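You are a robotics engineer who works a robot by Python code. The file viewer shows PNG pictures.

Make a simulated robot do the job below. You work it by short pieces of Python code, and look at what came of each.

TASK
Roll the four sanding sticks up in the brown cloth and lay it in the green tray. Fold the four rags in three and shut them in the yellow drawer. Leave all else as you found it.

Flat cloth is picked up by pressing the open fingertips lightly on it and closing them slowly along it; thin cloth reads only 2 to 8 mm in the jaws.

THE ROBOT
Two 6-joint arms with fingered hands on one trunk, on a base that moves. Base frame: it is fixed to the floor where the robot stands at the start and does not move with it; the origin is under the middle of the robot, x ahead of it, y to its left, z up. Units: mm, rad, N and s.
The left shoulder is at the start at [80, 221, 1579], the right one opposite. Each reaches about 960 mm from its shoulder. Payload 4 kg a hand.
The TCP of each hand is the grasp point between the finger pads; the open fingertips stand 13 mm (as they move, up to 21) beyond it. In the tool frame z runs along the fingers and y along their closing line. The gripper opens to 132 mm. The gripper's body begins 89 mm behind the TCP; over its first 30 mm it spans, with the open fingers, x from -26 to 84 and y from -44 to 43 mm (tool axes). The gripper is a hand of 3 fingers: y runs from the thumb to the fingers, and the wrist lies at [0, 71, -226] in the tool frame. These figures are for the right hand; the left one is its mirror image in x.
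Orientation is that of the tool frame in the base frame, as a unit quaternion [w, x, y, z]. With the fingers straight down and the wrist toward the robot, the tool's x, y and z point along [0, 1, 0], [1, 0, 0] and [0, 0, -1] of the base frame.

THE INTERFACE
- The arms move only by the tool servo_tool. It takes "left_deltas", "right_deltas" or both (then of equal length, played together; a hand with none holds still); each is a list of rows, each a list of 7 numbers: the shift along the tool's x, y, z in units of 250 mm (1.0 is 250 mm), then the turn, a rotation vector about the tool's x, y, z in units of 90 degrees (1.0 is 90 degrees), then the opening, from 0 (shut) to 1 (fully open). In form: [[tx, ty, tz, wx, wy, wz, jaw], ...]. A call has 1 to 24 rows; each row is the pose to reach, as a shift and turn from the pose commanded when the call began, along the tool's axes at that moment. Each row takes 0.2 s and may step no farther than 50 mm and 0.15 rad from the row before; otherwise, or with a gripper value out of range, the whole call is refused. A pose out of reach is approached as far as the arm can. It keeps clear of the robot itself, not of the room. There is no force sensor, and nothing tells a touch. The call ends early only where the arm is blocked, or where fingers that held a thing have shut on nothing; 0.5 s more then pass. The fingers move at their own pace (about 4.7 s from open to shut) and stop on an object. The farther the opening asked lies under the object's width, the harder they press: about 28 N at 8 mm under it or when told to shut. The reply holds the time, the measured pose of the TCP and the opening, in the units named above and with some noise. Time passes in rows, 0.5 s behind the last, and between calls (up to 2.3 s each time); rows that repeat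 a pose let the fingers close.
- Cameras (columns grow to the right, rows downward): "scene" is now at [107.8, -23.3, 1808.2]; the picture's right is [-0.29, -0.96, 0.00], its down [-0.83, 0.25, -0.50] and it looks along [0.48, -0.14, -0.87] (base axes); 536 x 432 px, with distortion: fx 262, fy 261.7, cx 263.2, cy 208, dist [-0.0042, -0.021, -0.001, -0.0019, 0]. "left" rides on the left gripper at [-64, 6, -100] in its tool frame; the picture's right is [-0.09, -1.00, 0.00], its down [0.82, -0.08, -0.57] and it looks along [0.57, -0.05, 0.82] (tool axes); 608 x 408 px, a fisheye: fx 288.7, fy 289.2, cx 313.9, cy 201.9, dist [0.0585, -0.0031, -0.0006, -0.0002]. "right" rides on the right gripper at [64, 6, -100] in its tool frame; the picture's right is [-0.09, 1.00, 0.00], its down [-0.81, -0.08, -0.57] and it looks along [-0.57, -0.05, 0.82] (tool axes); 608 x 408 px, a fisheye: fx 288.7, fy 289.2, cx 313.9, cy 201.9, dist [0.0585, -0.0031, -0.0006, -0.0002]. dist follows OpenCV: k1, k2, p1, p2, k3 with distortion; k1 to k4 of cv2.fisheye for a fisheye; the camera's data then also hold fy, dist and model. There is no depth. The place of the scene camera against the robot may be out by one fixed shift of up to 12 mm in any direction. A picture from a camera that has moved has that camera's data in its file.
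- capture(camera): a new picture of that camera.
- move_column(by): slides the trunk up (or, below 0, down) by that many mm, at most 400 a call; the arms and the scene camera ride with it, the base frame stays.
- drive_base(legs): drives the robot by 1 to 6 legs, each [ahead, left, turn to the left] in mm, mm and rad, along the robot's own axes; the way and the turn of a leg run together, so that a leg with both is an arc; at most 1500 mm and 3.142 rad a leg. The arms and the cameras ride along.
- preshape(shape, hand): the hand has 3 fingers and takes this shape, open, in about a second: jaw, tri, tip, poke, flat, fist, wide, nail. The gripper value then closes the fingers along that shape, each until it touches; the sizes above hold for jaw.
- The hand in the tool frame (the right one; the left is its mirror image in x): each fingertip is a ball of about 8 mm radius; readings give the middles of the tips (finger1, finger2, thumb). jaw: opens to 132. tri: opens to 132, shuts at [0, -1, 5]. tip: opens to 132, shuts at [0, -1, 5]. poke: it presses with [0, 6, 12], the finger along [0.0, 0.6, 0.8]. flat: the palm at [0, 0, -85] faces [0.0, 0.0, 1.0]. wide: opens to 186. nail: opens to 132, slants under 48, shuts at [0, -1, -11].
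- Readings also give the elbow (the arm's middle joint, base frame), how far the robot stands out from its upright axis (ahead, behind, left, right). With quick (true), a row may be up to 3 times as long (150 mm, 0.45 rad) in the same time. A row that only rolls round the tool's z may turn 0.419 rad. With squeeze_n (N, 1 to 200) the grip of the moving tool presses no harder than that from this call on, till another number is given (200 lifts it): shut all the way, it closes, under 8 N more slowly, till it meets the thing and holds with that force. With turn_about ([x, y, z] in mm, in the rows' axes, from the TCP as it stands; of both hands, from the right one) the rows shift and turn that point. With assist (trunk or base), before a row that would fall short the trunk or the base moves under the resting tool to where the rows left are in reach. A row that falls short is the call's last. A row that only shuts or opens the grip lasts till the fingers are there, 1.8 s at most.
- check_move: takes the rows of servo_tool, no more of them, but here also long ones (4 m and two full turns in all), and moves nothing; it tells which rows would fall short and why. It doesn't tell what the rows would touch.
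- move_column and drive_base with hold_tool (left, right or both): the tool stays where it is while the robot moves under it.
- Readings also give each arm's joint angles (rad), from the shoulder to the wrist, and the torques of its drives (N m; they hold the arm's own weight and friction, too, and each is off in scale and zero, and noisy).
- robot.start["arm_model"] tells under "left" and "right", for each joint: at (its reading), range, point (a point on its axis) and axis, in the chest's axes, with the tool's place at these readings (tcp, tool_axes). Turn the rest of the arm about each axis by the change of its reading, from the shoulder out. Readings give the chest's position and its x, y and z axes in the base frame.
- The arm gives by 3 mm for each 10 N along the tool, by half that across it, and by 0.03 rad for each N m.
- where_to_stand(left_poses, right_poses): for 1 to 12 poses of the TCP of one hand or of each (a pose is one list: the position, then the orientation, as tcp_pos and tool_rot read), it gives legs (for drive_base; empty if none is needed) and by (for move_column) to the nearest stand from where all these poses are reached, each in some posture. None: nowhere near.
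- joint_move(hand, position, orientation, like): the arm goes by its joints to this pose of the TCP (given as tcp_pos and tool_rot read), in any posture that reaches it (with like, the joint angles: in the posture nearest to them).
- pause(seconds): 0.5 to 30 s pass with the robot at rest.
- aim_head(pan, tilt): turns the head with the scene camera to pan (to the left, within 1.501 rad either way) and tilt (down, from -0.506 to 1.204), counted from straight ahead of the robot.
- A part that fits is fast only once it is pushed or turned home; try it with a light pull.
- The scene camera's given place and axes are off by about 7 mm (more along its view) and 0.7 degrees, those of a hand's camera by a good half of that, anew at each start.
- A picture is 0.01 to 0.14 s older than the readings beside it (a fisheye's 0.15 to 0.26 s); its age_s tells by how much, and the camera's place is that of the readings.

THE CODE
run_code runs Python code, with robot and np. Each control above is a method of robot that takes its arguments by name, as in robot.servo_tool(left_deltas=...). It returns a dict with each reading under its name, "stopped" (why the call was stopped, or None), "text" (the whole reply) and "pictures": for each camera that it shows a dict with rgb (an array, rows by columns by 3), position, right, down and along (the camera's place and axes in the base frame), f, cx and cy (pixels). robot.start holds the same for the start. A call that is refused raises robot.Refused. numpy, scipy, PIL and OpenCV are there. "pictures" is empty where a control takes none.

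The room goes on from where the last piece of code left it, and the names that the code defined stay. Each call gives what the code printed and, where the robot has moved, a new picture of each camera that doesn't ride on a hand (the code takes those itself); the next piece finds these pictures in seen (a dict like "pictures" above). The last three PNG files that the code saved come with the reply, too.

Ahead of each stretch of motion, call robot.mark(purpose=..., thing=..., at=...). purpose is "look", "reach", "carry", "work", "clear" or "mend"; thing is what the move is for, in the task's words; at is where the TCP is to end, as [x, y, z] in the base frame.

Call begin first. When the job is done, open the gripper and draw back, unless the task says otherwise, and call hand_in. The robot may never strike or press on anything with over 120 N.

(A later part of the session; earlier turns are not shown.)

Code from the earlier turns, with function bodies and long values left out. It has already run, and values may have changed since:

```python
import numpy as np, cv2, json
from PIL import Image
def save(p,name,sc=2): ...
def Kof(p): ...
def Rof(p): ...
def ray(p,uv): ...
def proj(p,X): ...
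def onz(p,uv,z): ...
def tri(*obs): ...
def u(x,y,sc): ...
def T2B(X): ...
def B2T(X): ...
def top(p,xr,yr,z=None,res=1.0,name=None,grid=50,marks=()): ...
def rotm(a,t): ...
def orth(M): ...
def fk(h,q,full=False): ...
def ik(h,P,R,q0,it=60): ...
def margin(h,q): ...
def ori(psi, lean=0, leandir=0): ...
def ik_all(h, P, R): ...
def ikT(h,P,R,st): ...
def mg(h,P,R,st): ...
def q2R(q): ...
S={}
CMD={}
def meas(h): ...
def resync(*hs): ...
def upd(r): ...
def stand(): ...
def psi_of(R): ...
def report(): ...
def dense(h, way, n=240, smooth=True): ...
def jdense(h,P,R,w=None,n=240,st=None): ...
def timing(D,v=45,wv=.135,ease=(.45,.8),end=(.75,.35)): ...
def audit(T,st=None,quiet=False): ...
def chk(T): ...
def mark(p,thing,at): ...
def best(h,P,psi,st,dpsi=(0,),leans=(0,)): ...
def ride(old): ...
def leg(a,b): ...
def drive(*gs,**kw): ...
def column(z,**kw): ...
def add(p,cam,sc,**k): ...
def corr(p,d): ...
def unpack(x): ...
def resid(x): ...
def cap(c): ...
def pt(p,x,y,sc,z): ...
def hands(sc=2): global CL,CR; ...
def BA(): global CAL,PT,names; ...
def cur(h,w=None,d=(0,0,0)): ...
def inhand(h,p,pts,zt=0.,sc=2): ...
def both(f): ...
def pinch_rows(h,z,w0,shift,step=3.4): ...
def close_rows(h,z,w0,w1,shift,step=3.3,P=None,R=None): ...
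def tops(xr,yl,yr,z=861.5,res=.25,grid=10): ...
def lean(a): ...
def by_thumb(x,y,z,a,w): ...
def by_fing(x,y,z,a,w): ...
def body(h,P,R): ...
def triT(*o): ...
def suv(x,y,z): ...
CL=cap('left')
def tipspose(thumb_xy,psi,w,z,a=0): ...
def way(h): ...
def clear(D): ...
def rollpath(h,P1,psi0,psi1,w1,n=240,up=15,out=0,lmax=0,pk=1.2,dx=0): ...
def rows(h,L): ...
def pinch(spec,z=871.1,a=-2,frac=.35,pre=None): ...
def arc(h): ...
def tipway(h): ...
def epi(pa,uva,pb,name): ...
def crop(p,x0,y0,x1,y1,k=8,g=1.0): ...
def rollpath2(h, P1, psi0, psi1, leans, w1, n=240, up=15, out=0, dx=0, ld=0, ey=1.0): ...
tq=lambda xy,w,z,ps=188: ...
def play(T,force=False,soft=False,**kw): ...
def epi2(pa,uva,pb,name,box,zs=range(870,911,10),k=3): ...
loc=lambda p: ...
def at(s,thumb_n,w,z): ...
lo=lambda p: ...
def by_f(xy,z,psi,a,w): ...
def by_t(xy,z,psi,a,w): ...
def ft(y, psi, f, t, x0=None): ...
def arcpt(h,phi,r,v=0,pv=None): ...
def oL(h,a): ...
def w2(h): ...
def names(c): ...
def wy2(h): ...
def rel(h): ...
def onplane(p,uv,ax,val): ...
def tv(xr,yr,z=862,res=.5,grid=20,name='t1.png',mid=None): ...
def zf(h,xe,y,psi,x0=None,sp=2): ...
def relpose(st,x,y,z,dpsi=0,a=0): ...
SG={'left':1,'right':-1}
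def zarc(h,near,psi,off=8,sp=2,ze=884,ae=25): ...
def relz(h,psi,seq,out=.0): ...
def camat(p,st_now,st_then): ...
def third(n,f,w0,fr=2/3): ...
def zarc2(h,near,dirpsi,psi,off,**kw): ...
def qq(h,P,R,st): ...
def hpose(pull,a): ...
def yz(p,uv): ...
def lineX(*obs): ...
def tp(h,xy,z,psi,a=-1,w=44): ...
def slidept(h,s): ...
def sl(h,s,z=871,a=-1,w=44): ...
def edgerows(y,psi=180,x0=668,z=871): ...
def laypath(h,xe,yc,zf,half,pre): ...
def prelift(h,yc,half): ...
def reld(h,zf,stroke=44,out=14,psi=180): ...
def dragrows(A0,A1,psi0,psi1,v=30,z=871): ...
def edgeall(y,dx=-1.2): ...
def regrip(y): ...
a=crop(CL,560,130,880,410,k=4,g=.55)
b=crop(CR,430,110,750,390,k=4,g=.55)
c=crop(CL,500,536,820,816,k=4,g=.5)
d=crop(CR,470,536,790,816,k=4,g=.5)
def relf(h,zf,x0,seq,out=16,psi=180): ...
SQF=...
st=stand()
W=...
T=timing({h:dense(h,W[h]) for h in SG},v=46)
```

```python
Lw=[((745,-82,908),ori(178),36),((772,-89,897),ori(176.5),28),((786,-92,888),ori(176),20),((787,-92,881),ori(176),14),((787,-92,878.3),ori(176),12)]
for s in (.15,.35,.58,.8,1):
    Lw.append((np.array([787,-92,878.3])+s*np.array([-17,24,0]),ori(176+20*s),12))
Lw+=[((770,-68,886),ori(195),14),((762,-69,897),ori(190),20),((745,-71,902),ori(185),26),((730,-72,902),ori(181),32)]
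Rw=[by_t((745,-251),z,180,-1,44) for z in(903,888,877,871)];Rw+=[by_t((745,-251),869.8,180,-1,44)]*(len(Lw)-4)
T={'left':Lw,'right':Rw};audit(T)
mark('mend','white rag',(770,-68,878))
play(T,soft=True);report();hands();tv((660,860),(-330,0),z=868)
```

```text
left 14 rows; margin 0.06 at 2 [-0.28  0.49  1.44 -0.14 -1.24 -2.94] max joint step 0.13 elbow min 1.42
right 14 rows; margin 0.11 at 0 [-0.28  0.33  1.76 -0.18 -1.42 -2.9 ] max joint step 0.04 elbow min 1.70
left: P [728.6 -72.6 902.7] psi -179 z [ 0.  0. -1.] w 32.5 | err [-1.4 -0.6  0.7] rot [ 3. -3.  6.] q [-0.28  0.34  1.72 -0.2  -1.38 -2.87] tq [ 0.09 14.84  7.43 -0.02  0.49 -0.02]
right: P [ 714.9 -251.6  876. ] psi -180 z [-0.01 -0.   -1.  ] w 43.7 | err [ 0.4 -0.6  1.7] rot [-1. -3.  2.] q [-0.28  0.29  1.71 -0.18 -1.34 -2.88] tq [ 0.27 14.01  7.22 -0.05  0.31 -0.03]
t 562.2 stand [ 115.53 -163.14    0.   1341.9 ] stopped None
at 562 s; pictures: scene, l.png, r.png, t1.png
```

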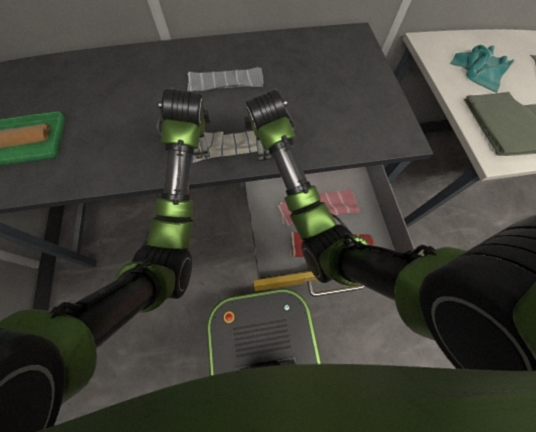

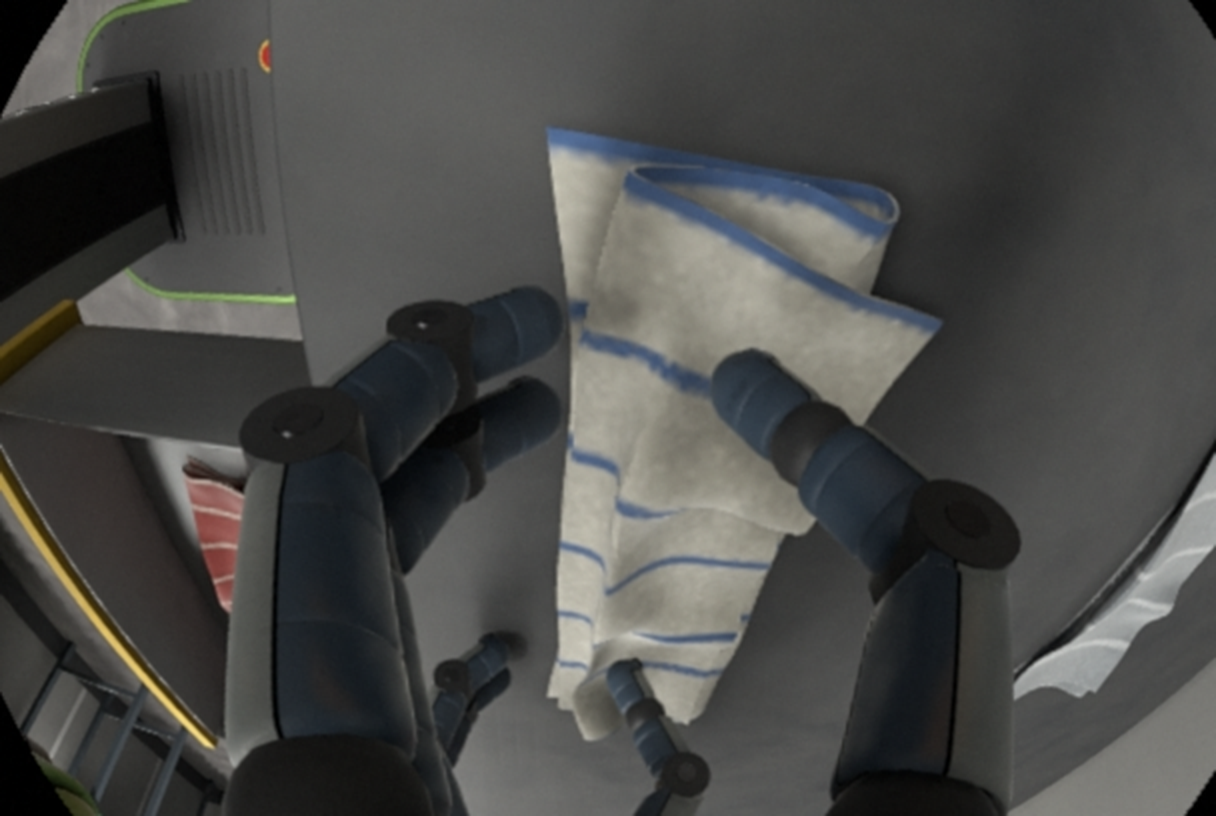

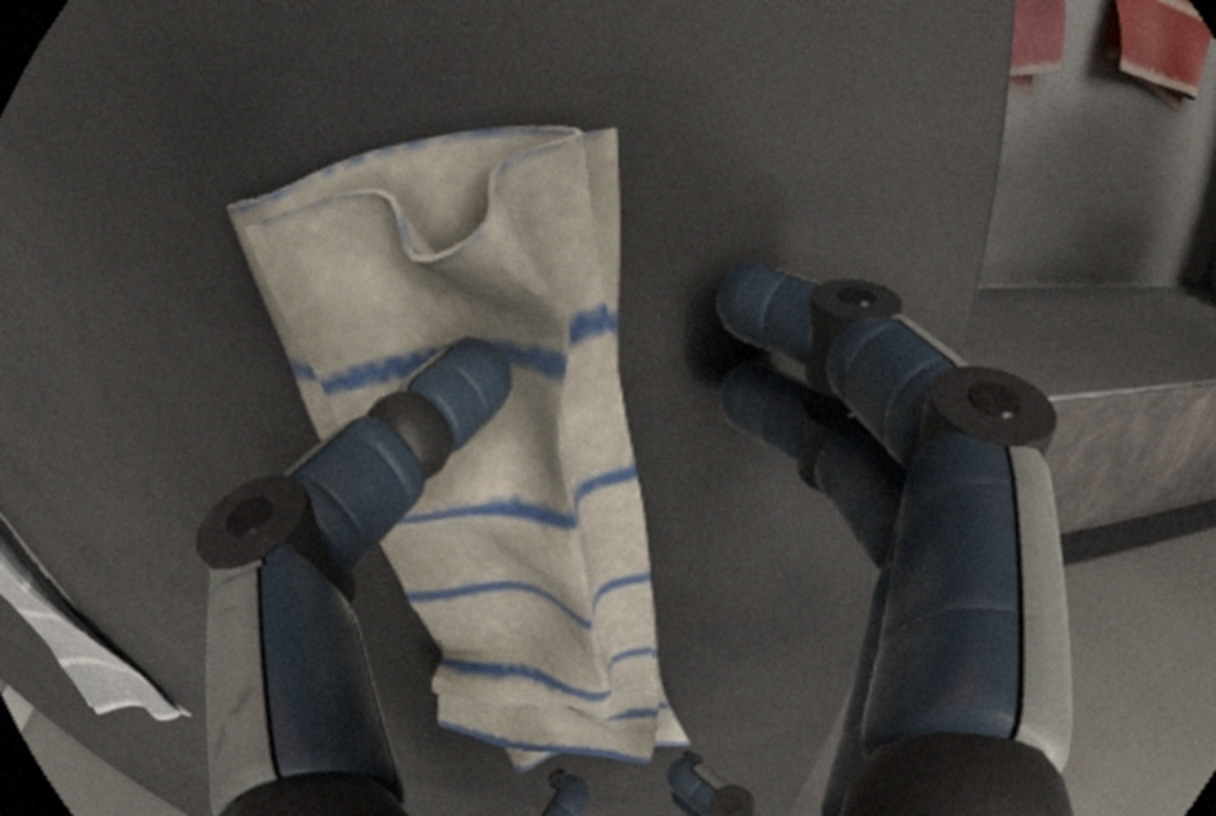

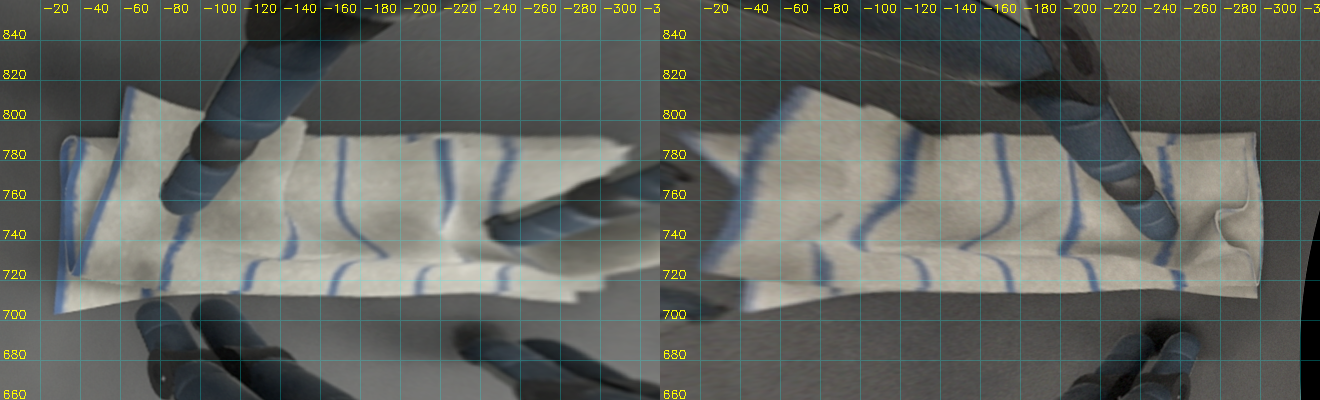

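```python
Lw=[((752,-80,902),ori(179),26),((778,-87,895),ori(177),20),((790,-88,886),ori(176),14),((790,-88,879),ori(176),12),((790,-88,876.8),ori(176),12)]
for s in (.12,.3,.52,.76,1):
    Lw.append((np.array([790,-88,876.8])+s*np.array([-15,24,0]),ori(176+14*s),12))
Lw+=[((775,-64,885),ori(190),14),((764,-66,896),ori(187),20),((745,-70,902),ori(183),26),((728,-72,902),ori(180),32)]
T={'left':Lw};audit(T)
mark('mend','white rag',(775,-64,877))
play(T,soft=True);report();hands();tv((660,860),(-330,0),z=868)
```

```text
left 14 rows; margin 0.05 at 2 [-0.26  0.49  1.42 -0.13 -1.23 -2.95] max joint step 0.12 elbow min 1.40
left: P [727.2 -72.3 902.9] psi 180 z [ 0.  0. -1.] w 31.7 | err [-0.8 -0.3  0.9] rot [ 0.  0. -2.] q [-0.28  0.34  1.73 -0.18 -1.39 -2.9 ] tq [-0.28 14.4   7.53 -0.08  0.58  0.04]
right: P [ 715.4 -251.6  875.9] psi -180 z [-0.01 -0.   -1.  ] w 43.4 | err [ 0.9 -0.6  1.6] rot [-1. -3.  2.] q [-0.28  0.29  1.71 -0.18 -1.34 -2.88] tq [ 0.13 13.39  7.56 -0.09  0.08 -0.05]
t 565.6 stand [ 115.95 -163.12    0.   1341.9 ] stopped None
at 566 s; pictures: scene, l.png, r.png, t1.png
```

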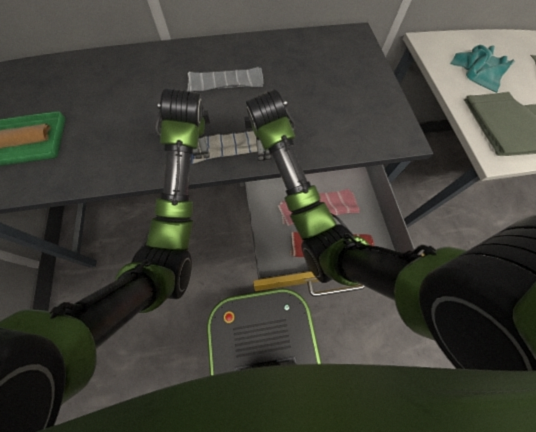

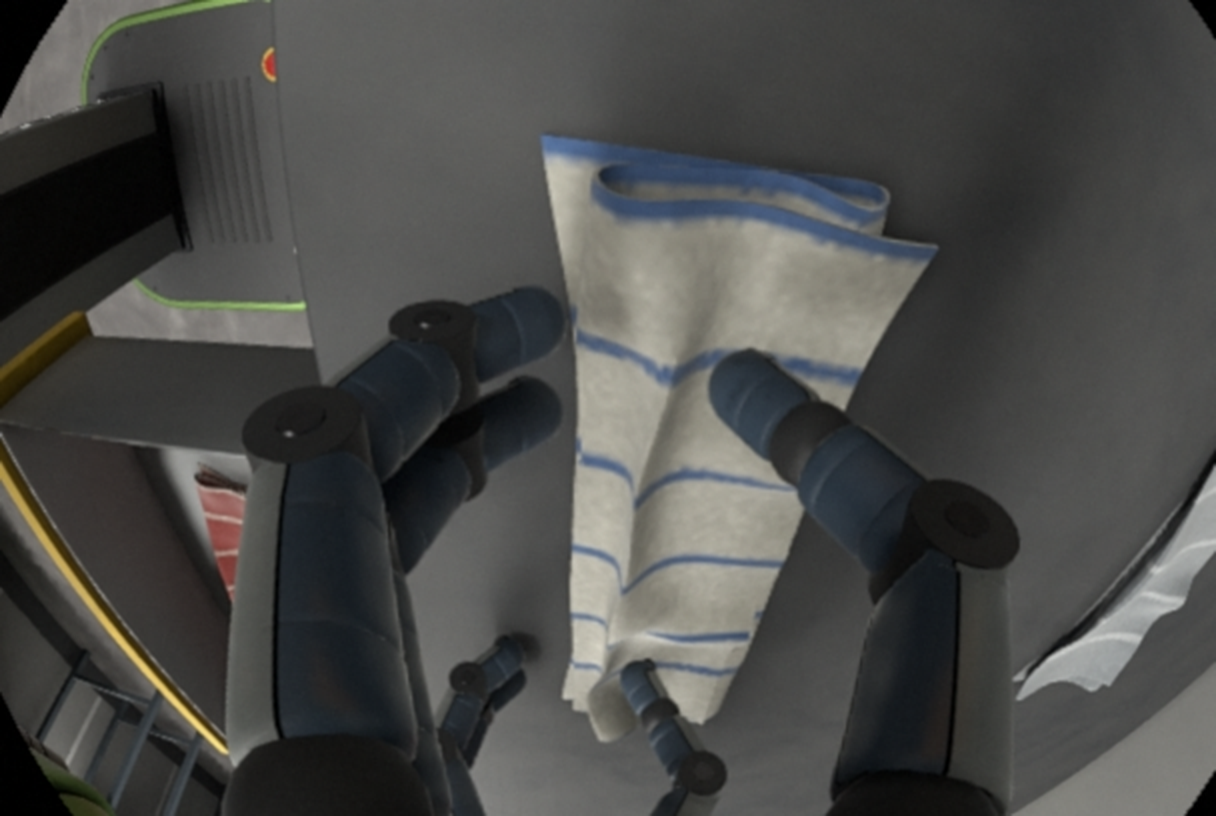

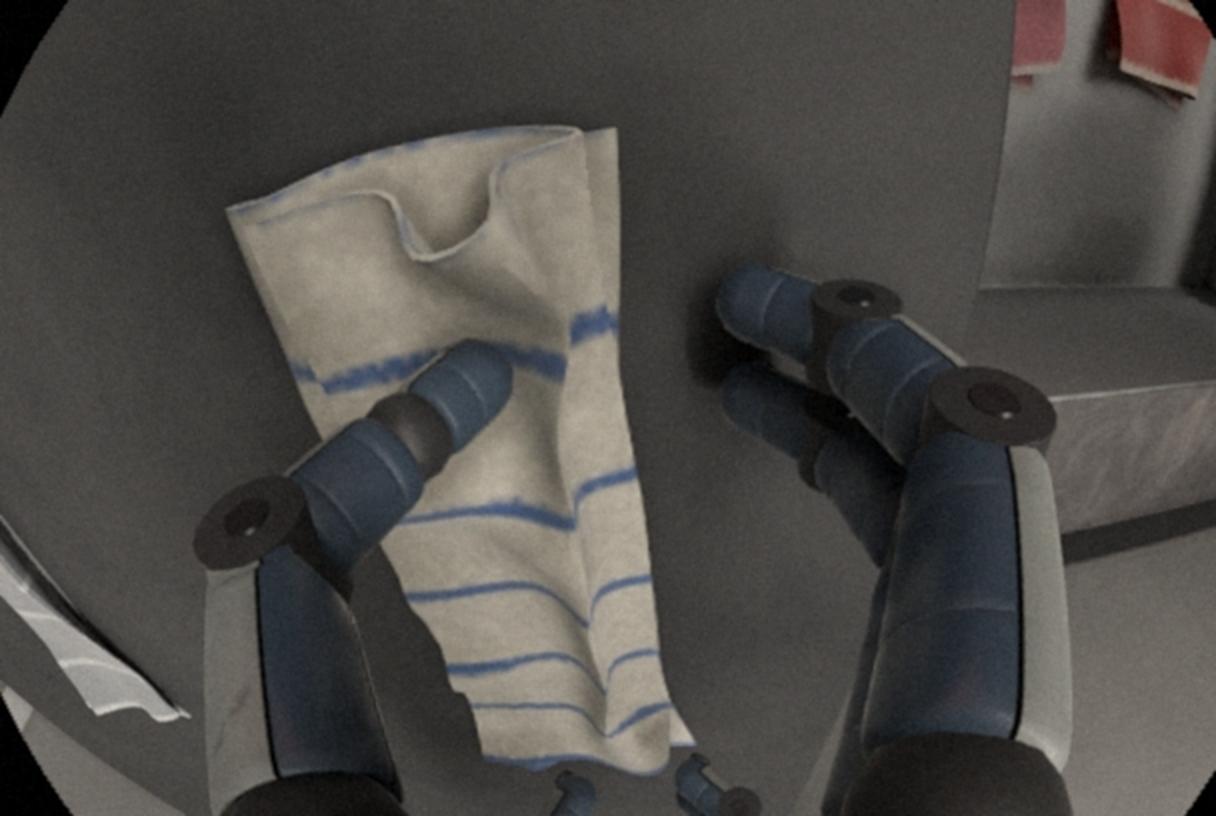

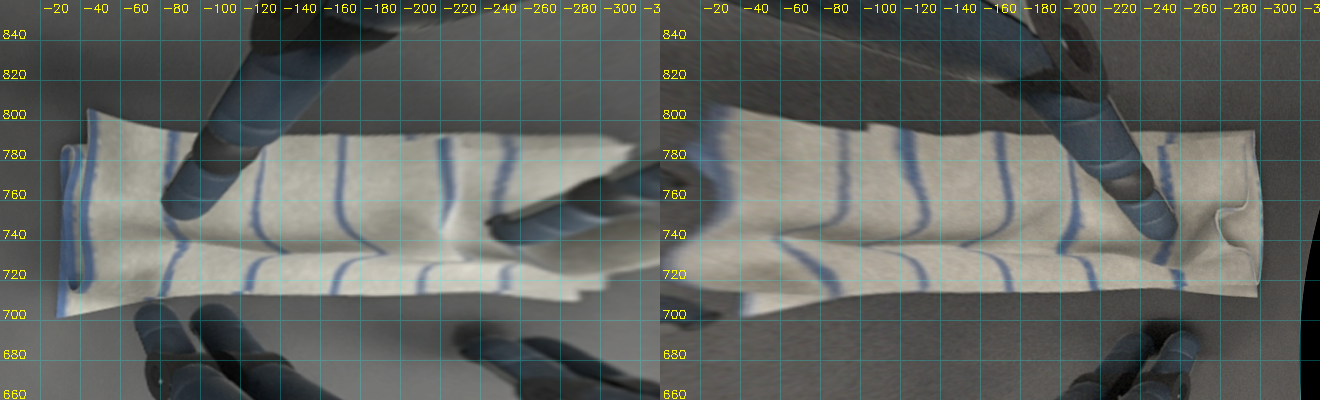

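```python
E=[pt(CL,283,150,2,860),pt(CL,311,320,2,860),pt(CR,1002,100,2,860),pt(CR,985,260,2,860)];print(E)
def edge2(y,xe,z=869.8):
    dx=xe-628.5
    L=[by_t((x+dx,y),z,180,a,44) for x,a in((671,1),(667.5,6.5),(667,14),(666.5,21.5),(666,29),(665.5,36),(662,42.5),(658,48),(654.5,52))]
    L+=[by_t((617+dx+.616*(w+17),y),z+dz,180,52,w) for w,dz in((38,0),(32,0),(26,0),(20,0),(14,.5),(9,2),(4,4),(0,6),(0,7))]
    return L
Lw=[by_t((748,-74),890,180,-1,38),by_t((745,-75),878,180,-1,43),by_t((744,-75),872,180,-1,44),by_t((744,-75),869.8,180,-1,44)]
Rw=[by_t((745,-251),869.8,180,-1,44)]*4
for s in(.07,.22,.45,.72,1):
    Lw.append(by_t((744-60*s,-75),869.8,180,-1,44));Rw.append(by_t((745-61*s,-251),869.8,180,-1,44))
xe=min(np.mean([e[0] for e in E]),631);print(xe)
T={'left':Lw+edge2(-75,xe),'right':Rw+edge2(-251,xe)};audit(T)
```

```text
[array([629.55, -32.8 , 860.  ]), array([629.6 , -84.44, 860.  ]), array([ 629.75, -302.21,  860.  ]), array([ 628.11, -265.03,  860.  ])]
629.2509650200363
left 27 rows; margin 0.11 at 0 [-0.28  0.33  1.71 -0.18 -1.38 -2.89] max joint step 0.30 elbow min 1.70
right 27 rows; margin 0.12 at 0 [-0.28  0.3   1.7  -0.18 -1.34 -2.88] max joint step 0.31 elbow min 1.70
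at 566 s; pictures: none, as the robot has not moved
```

```python
mark('carry','white rag',T['left'][-1][0])
play({h:T[h][:9] for h in SG},soft=True,squeeze_n=25);play({h:T[h][9:] for h in SG},soft=True,squeeze_n=25);report();hands();print(S['left_fingertips'],S['right_fingertips'])
```

```text
left: P [618.3 -75.3 873.3] psi 180 z [ 0.79  0.   -0.62] w 0.0 | err [-1.5 -0.3  0.7] rot [ 4. -0. -2.] q [-0.58 -0.37  1.99 -1.56 -0.57 -1.61] tq [ 0.    2.16  8.25 -0.42 -0.07 -0.05]
right: P [ 619.3 -251.5  872.3] psi -180 z [ 0.79 -0.   -0.62] w 0.0 | err [-0.5 -0.5 -0.3] rot [-4. -0.  2.] q [-0.57 -0.37  1.98 -1.57 -0.57 -1.6 ] tq [ 1.28  4.14  9.95 -0.88  0.12  0.02]
t 572.4 stand [ 113.28 -163.2     0.   1341.9 ] stopped None
[[-12.1, 8.3, 7.4], [12.5, 8.5, 5.6], [-0.7, -13.4, 5.7]] [[12.1, 10.6, 6.3], [-11.3, 9.4, 7.9], [0.0, -6.9, 4.3]]
at 573 s; pictures: scene, l.png, r.png
```

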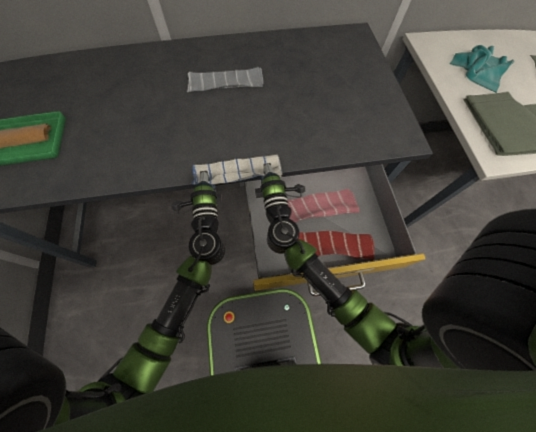

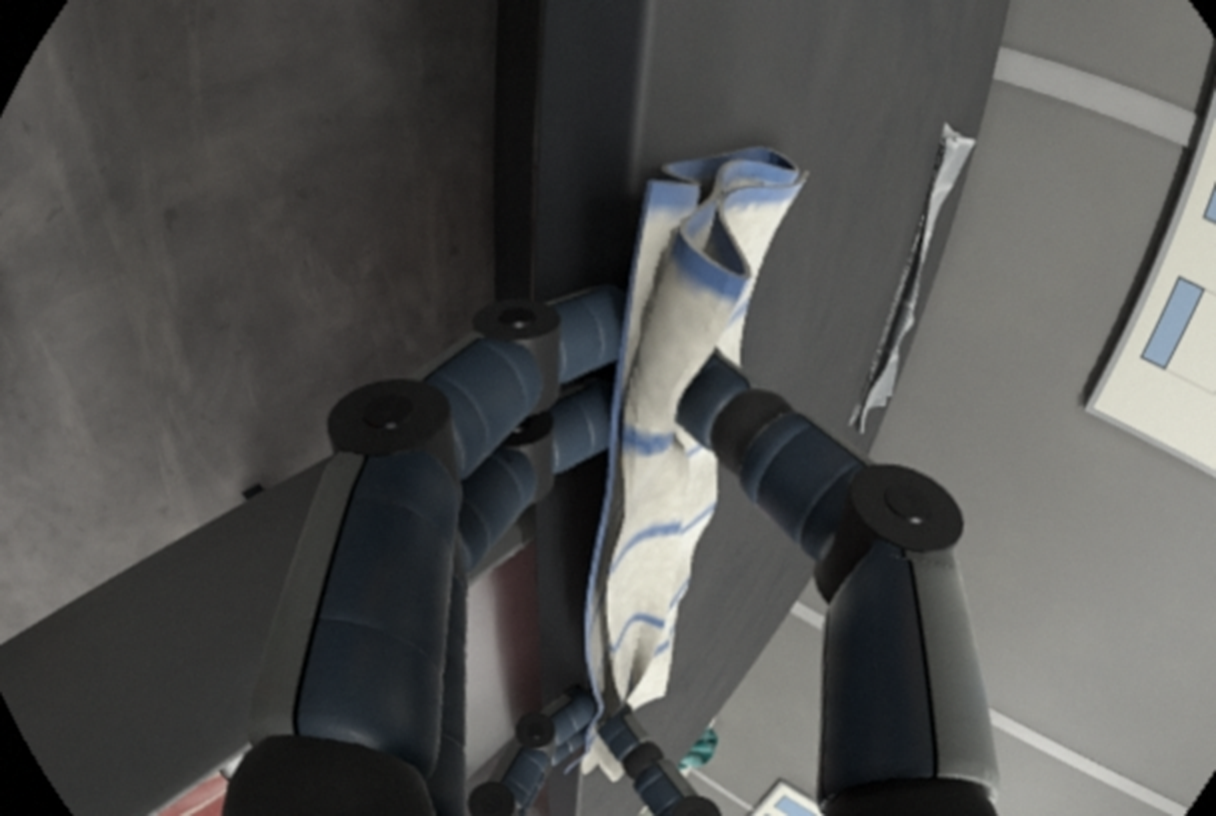

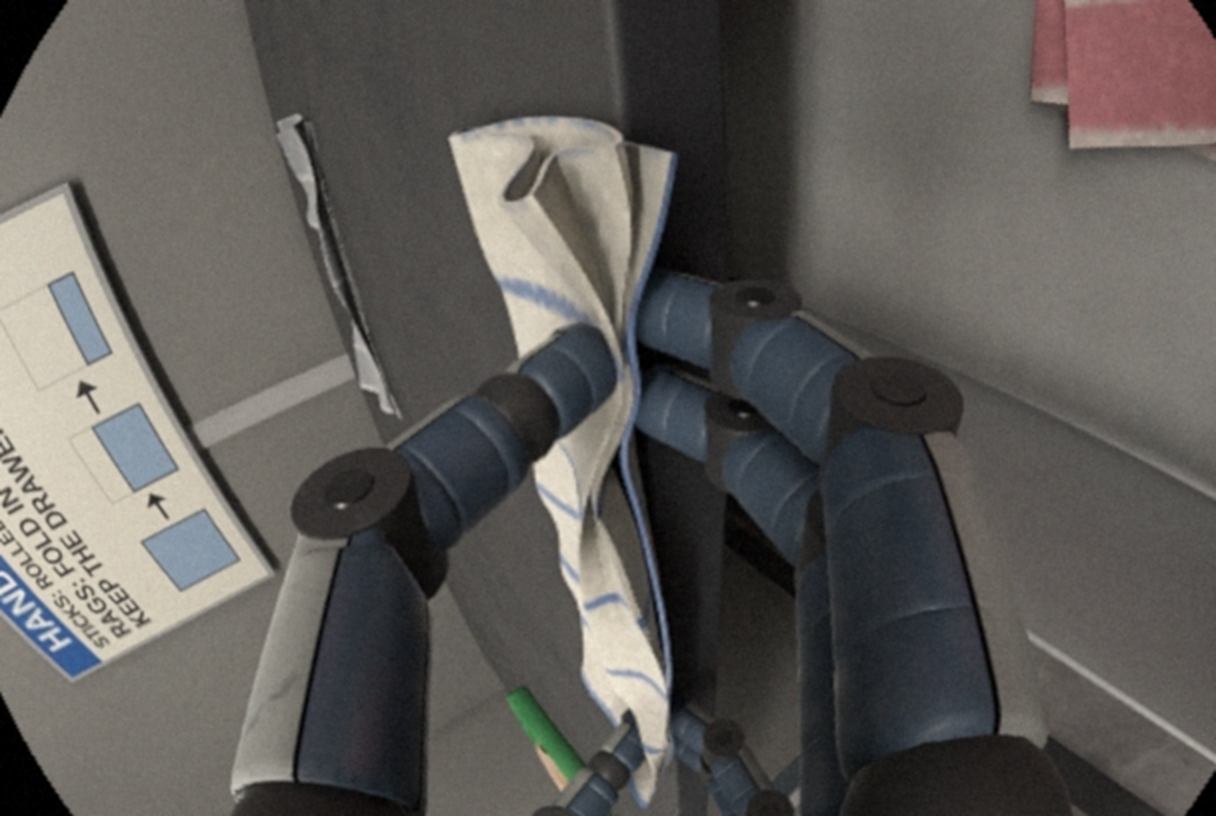

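```python
report()
```

```text
left: P [618.3 -75.3 873.3] psi 180 z [ 0.79  0.   -0.62] w 0.0 | err [-1.5 -0.3  0.7] rot [ 4. -0. -2.] q [-0.58 -0.37  1.99 -1.56 -0.57 -1.61] tq [ 0.    2.16  8.25 -0.42 -0.07 -0.05]
right: P [ 619.3 -251.5  872.3] psi -180 z [ 0.79 -0.   -0.62] w 0.0 | err [-0.5 -0.5 -0.3] rot [-4. -0.  2.] q [-0.57 -0.37  1.98 -1.57 -0.57 -1.6 ] tq [ 1.28  4.14  9.95 -0.88  0.12  0.02]
t 572.4 stand [ 113.28 -163.2     0.   1341.9 ] stopped None
at 573 s; pictures: none, as the robot has not moved
```

```python
print(SQF)
hands()
tv((250,1150),(-700,150),z=865)
```

```text
((7, 23.5, 25, 0, 0), (13, 23.5, 22, 0, 0), (15, 23, 17, 8, 0.03), (19, 22, 11, 13, 0.1), (25, 21, 5, 17, 0.25), (32, 20.5, -2, 18, 0.45), (39, 20.5, -9, 18, 0.65), (46, 20.5, -16, 18, 0.85), (52, 22, -21, 18, 1), (55, 32, -22, 18, 1), (54, 52, -19, 20, 1), (46, 80, -12, 24, 1))
at 573 s; pictures: l.png, r.png
```

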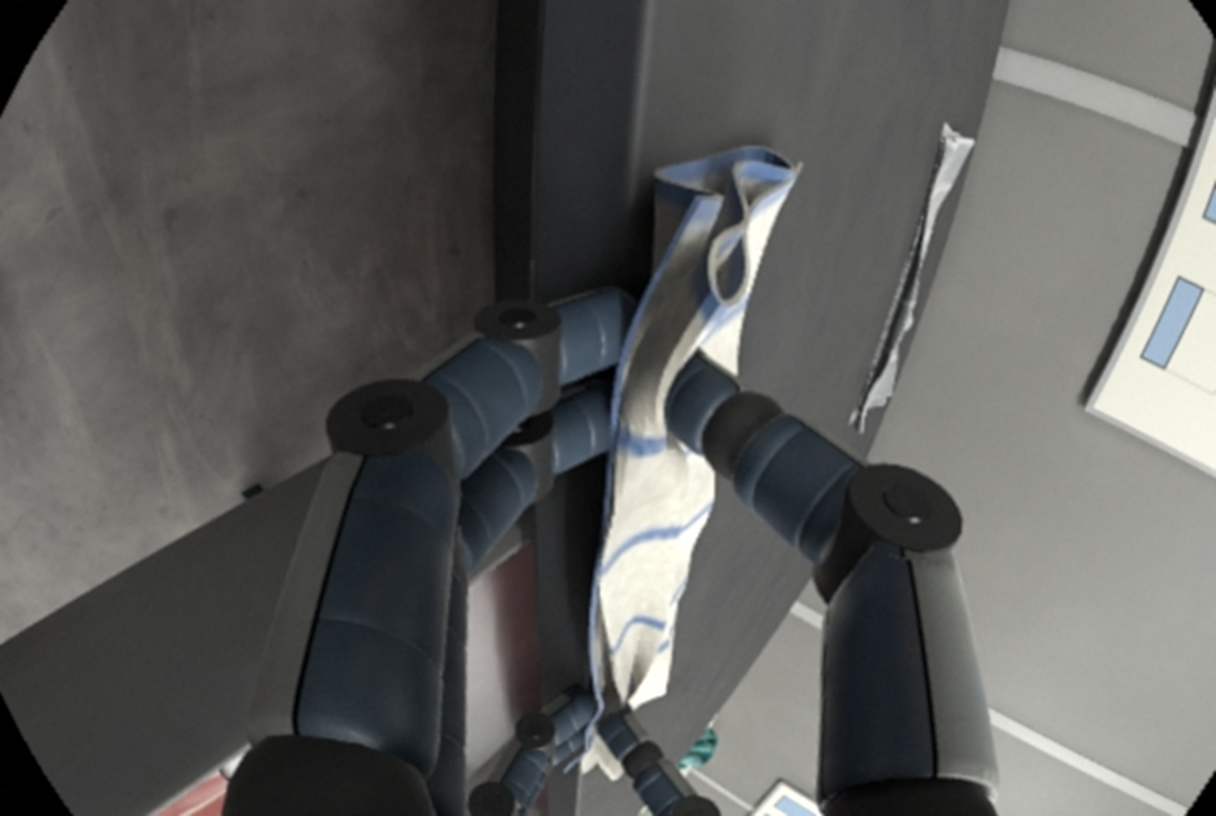

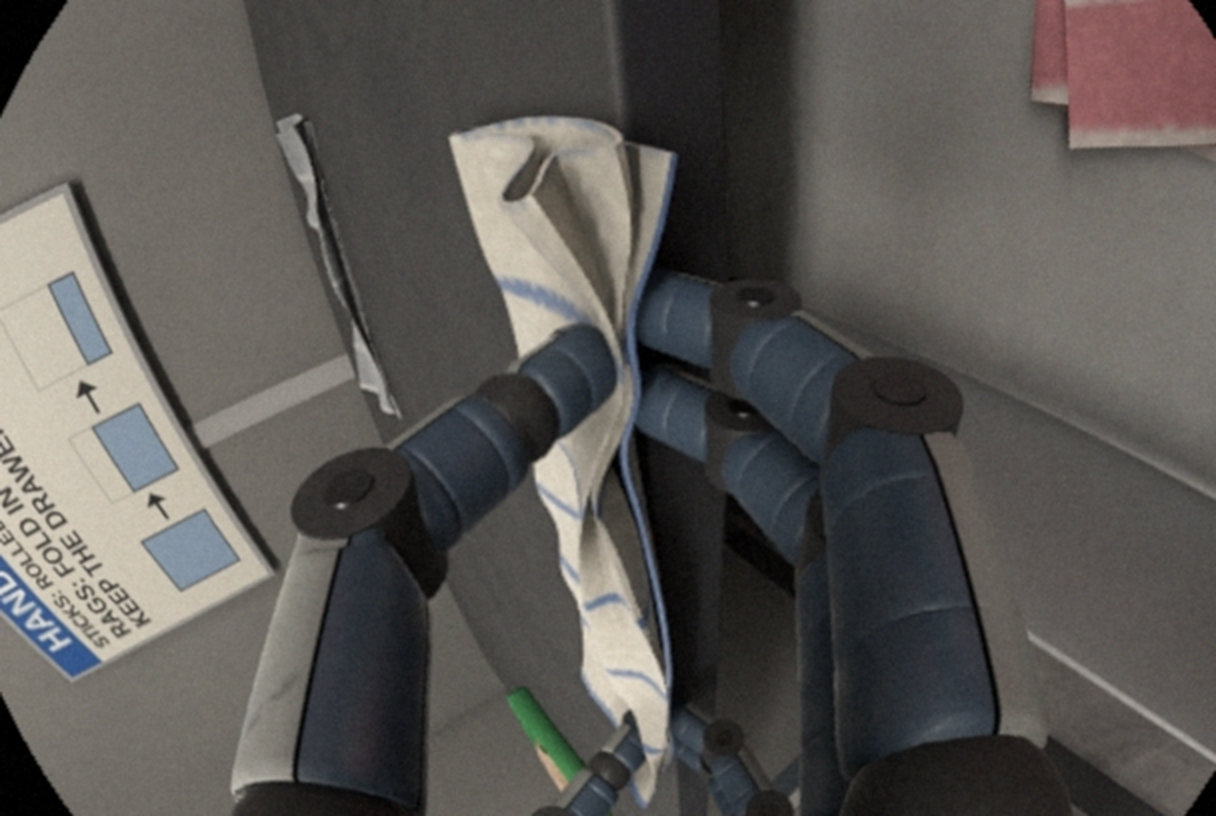

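```python
yy={h:CMD[h][0][1] for h in SG}
T=timing({h:dense(h,[((611,yy[h],880),ori(180,52,0),0),((598,yy[h],886),ori(180,51,0),0),((572,yy[h],888),ori(180,47,0),0)]) for h in SG},v=16,ease=(.4,.7),end=(.7,.4))
print(len(T['left']),audit(T))
mark('carry','white rag',(572,-163,888))
play(T,soft=True,squeeze_n=25);report();hands()
```

```text
left 6 rows; margin 0.43 at 5 [-0.67 -0.45  2.14 -1.34 -0.69 -1.82] max joint step 0.08 elbow min 1.99
right 6 rows; margin 0.43 at 5 [-0.66 -0.45  2.14 -1.34 -0.68 -1.82] max joint step 0.08 elbow min 1.99
6 True
left: P [570.6 -75.7 888.5] psi 180 z [ 0.73  0.   -0.68] w 0.0 | err [-1.4 -0.7  0.5] rot [ 3. -3. -2.] q [-0.68 -0.46  2.14 -1.36 -0.7  -1.81] tq [ 0.35  0.38  8.05 -0.53  0.2  -0.07]
right: P [ 571.5 -251.5  887.5] psi 180 z [ 0.73  0.   -0.68] w 0.0 | err [-0.5 -0.5 -0.5] rot [2. 3. 1.] q [-0.67 -0.46  2.15 -1.34 -0.69 -1.81] tq [ 0.33  1.5  10.73 -0.82  0.18 -0.15]
t 574.9 stand [ 113.4  -163.12    0.   1341.9 ] stopped None
at 575 s; pictures: scene, l.png, r.png
```

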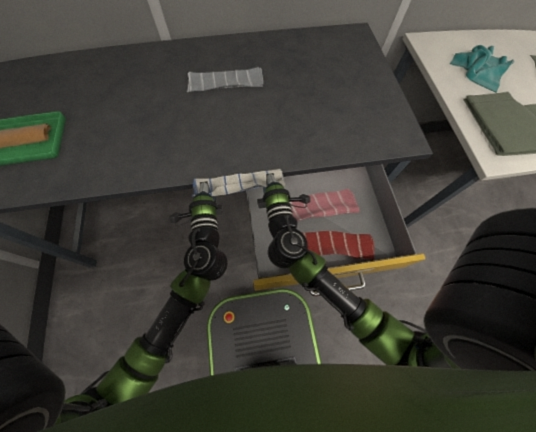

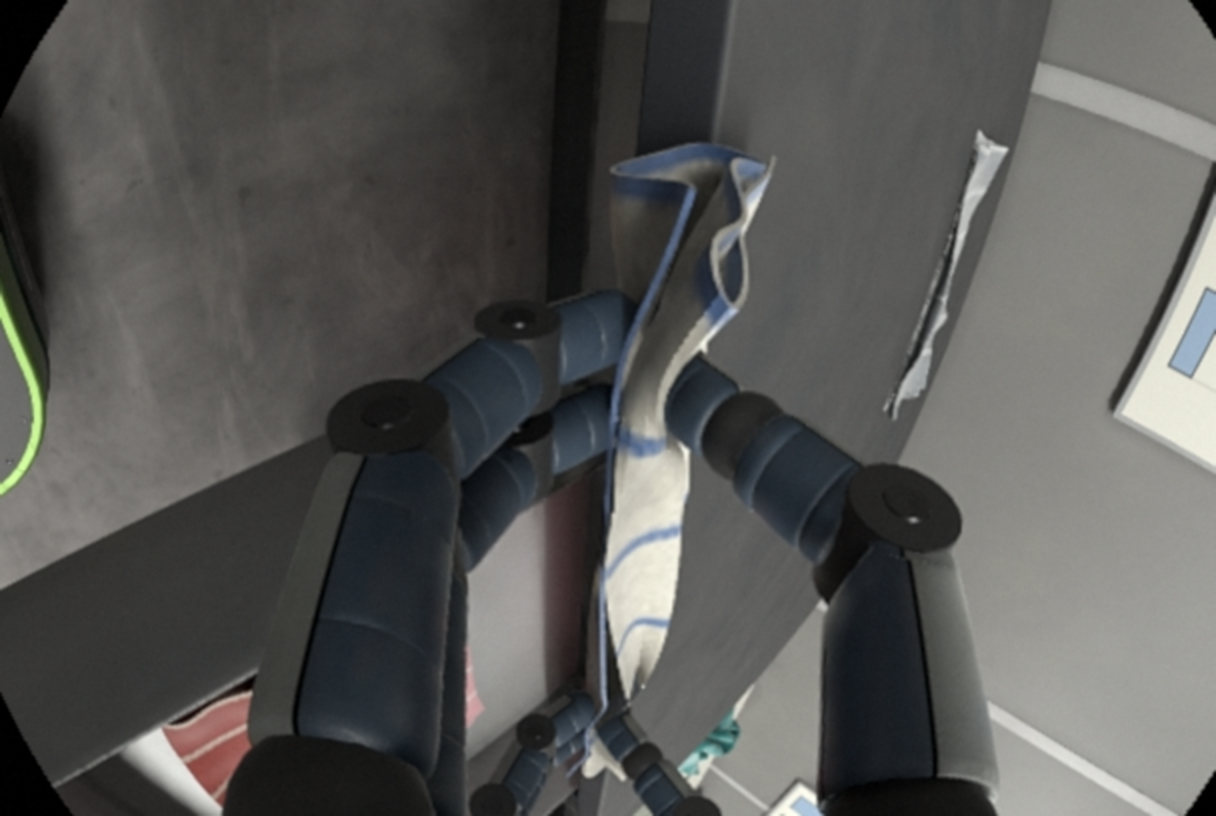

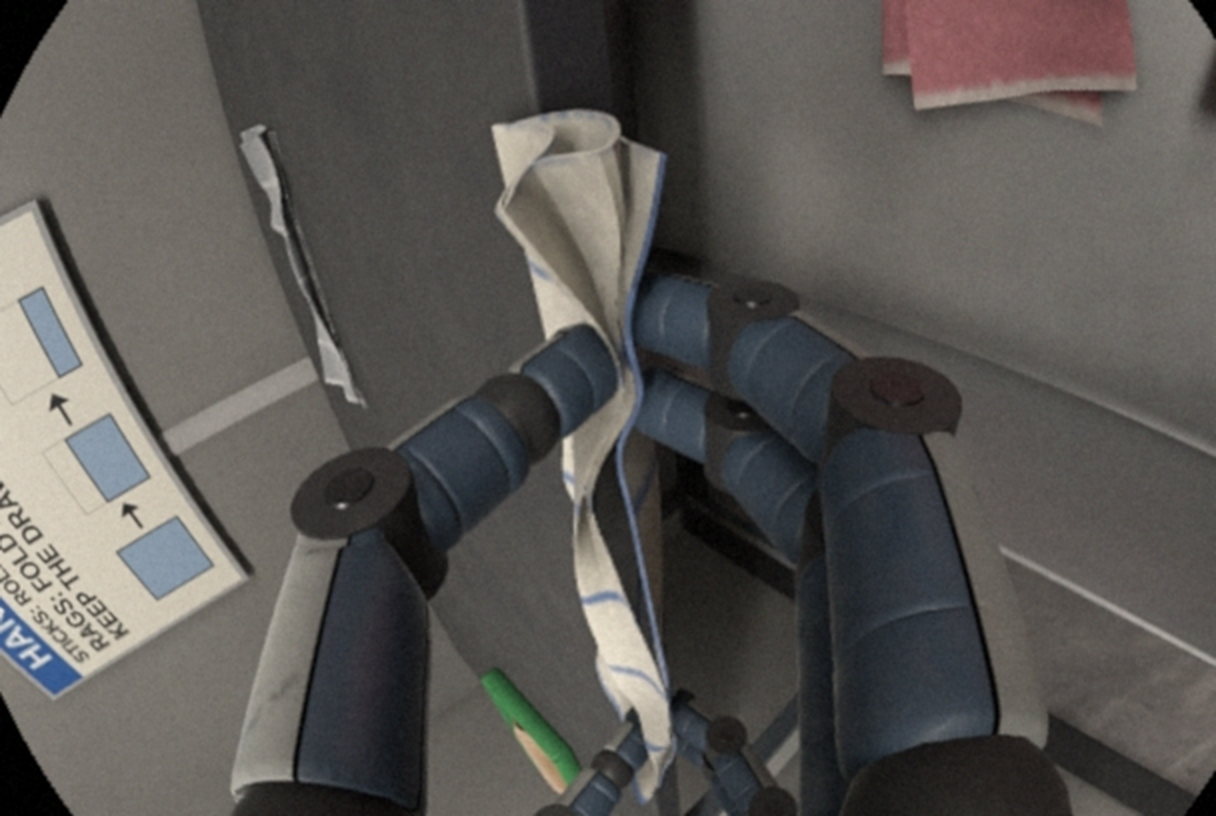

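```python
for n,p,xy,yv in(('L far fold',CL,(612,170),-32),('L top edge',CL,(772,160),-32),('L near fold',CL,(742,303),-32),('L bot edge',CL,(692,192),-32),('R bot edge',CR,(665,155),-297),('R far fold',CR,(622,138),-297),('R top edge',CR,(494,125),-297),('R near fold',CR,(500,205),-297)):
    print(n,onplane(p,u(*xy,2),1,yv).round())
Image.fromarray(np.hstack([crop(CL,560,100,860,420,5),crop(CR,440,80,740,400,5)])).save('c.png')
```

```text
L far fold [567. -32. 879.]
L top edge [614. -32. 886.]
L near fold [537. -32. 927.]
L bot edge [568. -32. 897.]
R bot edge [ 554. -297.  888.]
R far fold [ 572. -297.  880.]
R top edge [ 629. -297.  872.]
R near fold [ 554. -297.  916.]
at 575 s; pictures: c.png
```

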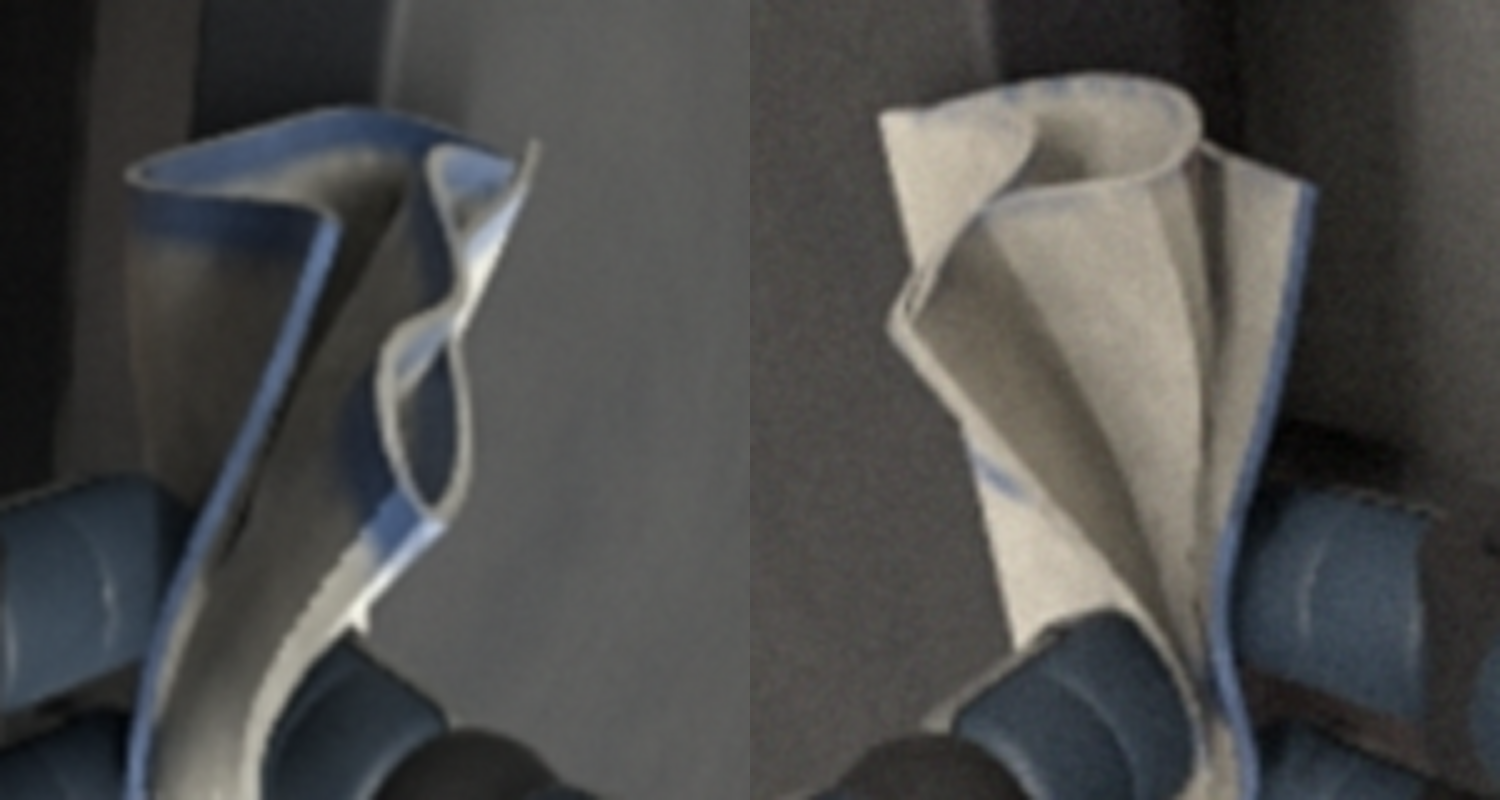

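```python
def planlay(st,xe,yc,zf,half,x0=570,z0=888,a0=47):
    C={h:list(CMD[h]) for h in SG}
    D={}
    for h in SG:
        y=yc+SG[h]*half
        CMD[h]=[np.array([x0,y,z0]),ori(180,a0,0),0]
        D[h]=dense(h,laypath(h,xe,yc,zf,half,[((x0+2,y,z0-30),ori(180,44,0),0)]))
    T=timing(D,v=24)
    for h in SG: CMD[h]=list(T[h][-1])
    Rl={h:reld(h,zf) for h in SG}
    for h in SG: CMD[h]=C[h]
    return T,Rl
for sx in(70,90,113):
    for cz in(1342,1300,1260):
        st=(sx,-427,0,cz);x0=572-(113-sx)
        T,Rl=planlay(st,558,-427,722,88,x0=x0)
        print(sx,cz,[round(min(mg(h,P,R,st) for P,R,w in T[h]),2) for h in SG],[round(min(mg(h,P,R,st) for P,R,w in Rl[h]),2) for h in SG])
```

```text
70 1342 [np.float64(0.45), np.float64(0.45)] [np.float64(0.34), np.float64(0.33)]
70 1300 [np.float64(0.33), np.float64(0.33)] [np.float64(0.29), np.float64(0.29)]
70 1260 [np.float64(0.23), np.float64(0.23)] [np.float64(0.25), np.float64(0.25)]
90 1342 [np.float64(0.45), np.float64(0.45)] [np.float64(0.38), np.float64(0.37)]
90 1300 [np.float64(0.33), np.float64(0.33)] [np.float64(0.33), np.float64(0.32)]
90 1260 [np.float64(0.23), np.float64(0.23)] [np.float64(0.26), np.float64(0.26)]
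113 1342 [np.float64(0.45), np.float64(0.45)] [np.float64(0.42), np.float64(0.42)]
113 1300 [np.float64(0.34), np.float64(0.33)] [np.float64(0.31), np.float64(0.31)]
113 1260 [np.float64(0.23), np.float64(0.23)] [np.float64(0.21), np.float64(0.21)]
at 575 s; pictures: none, as the robot has not moved
```

```python
mark('carry','white rag',(550,-427,888))
drive((93,-170,0,1342),(92,-427,0,1342));hands()
```

```text
left: P [ 549.2 -339.1  888.7] psi 180 z [ 0.73 -0.   -0.68] w 0.0 | err [0. 0. 0.] rot [0. 0. 0.] q [-0.68 -0.46  2.15 -1.35 -0.7  -1.81] tq [ 0.84  0.47  7.84 -0.7  -0.14 -0.19]
right: P [ 549.7 -515.   887.8] psi 180 z [ 0.73  0.   -0.68] w 0.0 | err [0. 0. 0.] rot [0. 0. 0.] q [-0.67 -0.46  2.15 -1.34 -0.69 -1.82] tq [ 1.51  0.91 10.38 -1.07  0.09 -0.17]
t 577.6 stand [  91.99 -426.03   -0.   1341.9 ] stopped None
at 578 s; pictures: scene, l.png, r.png
```

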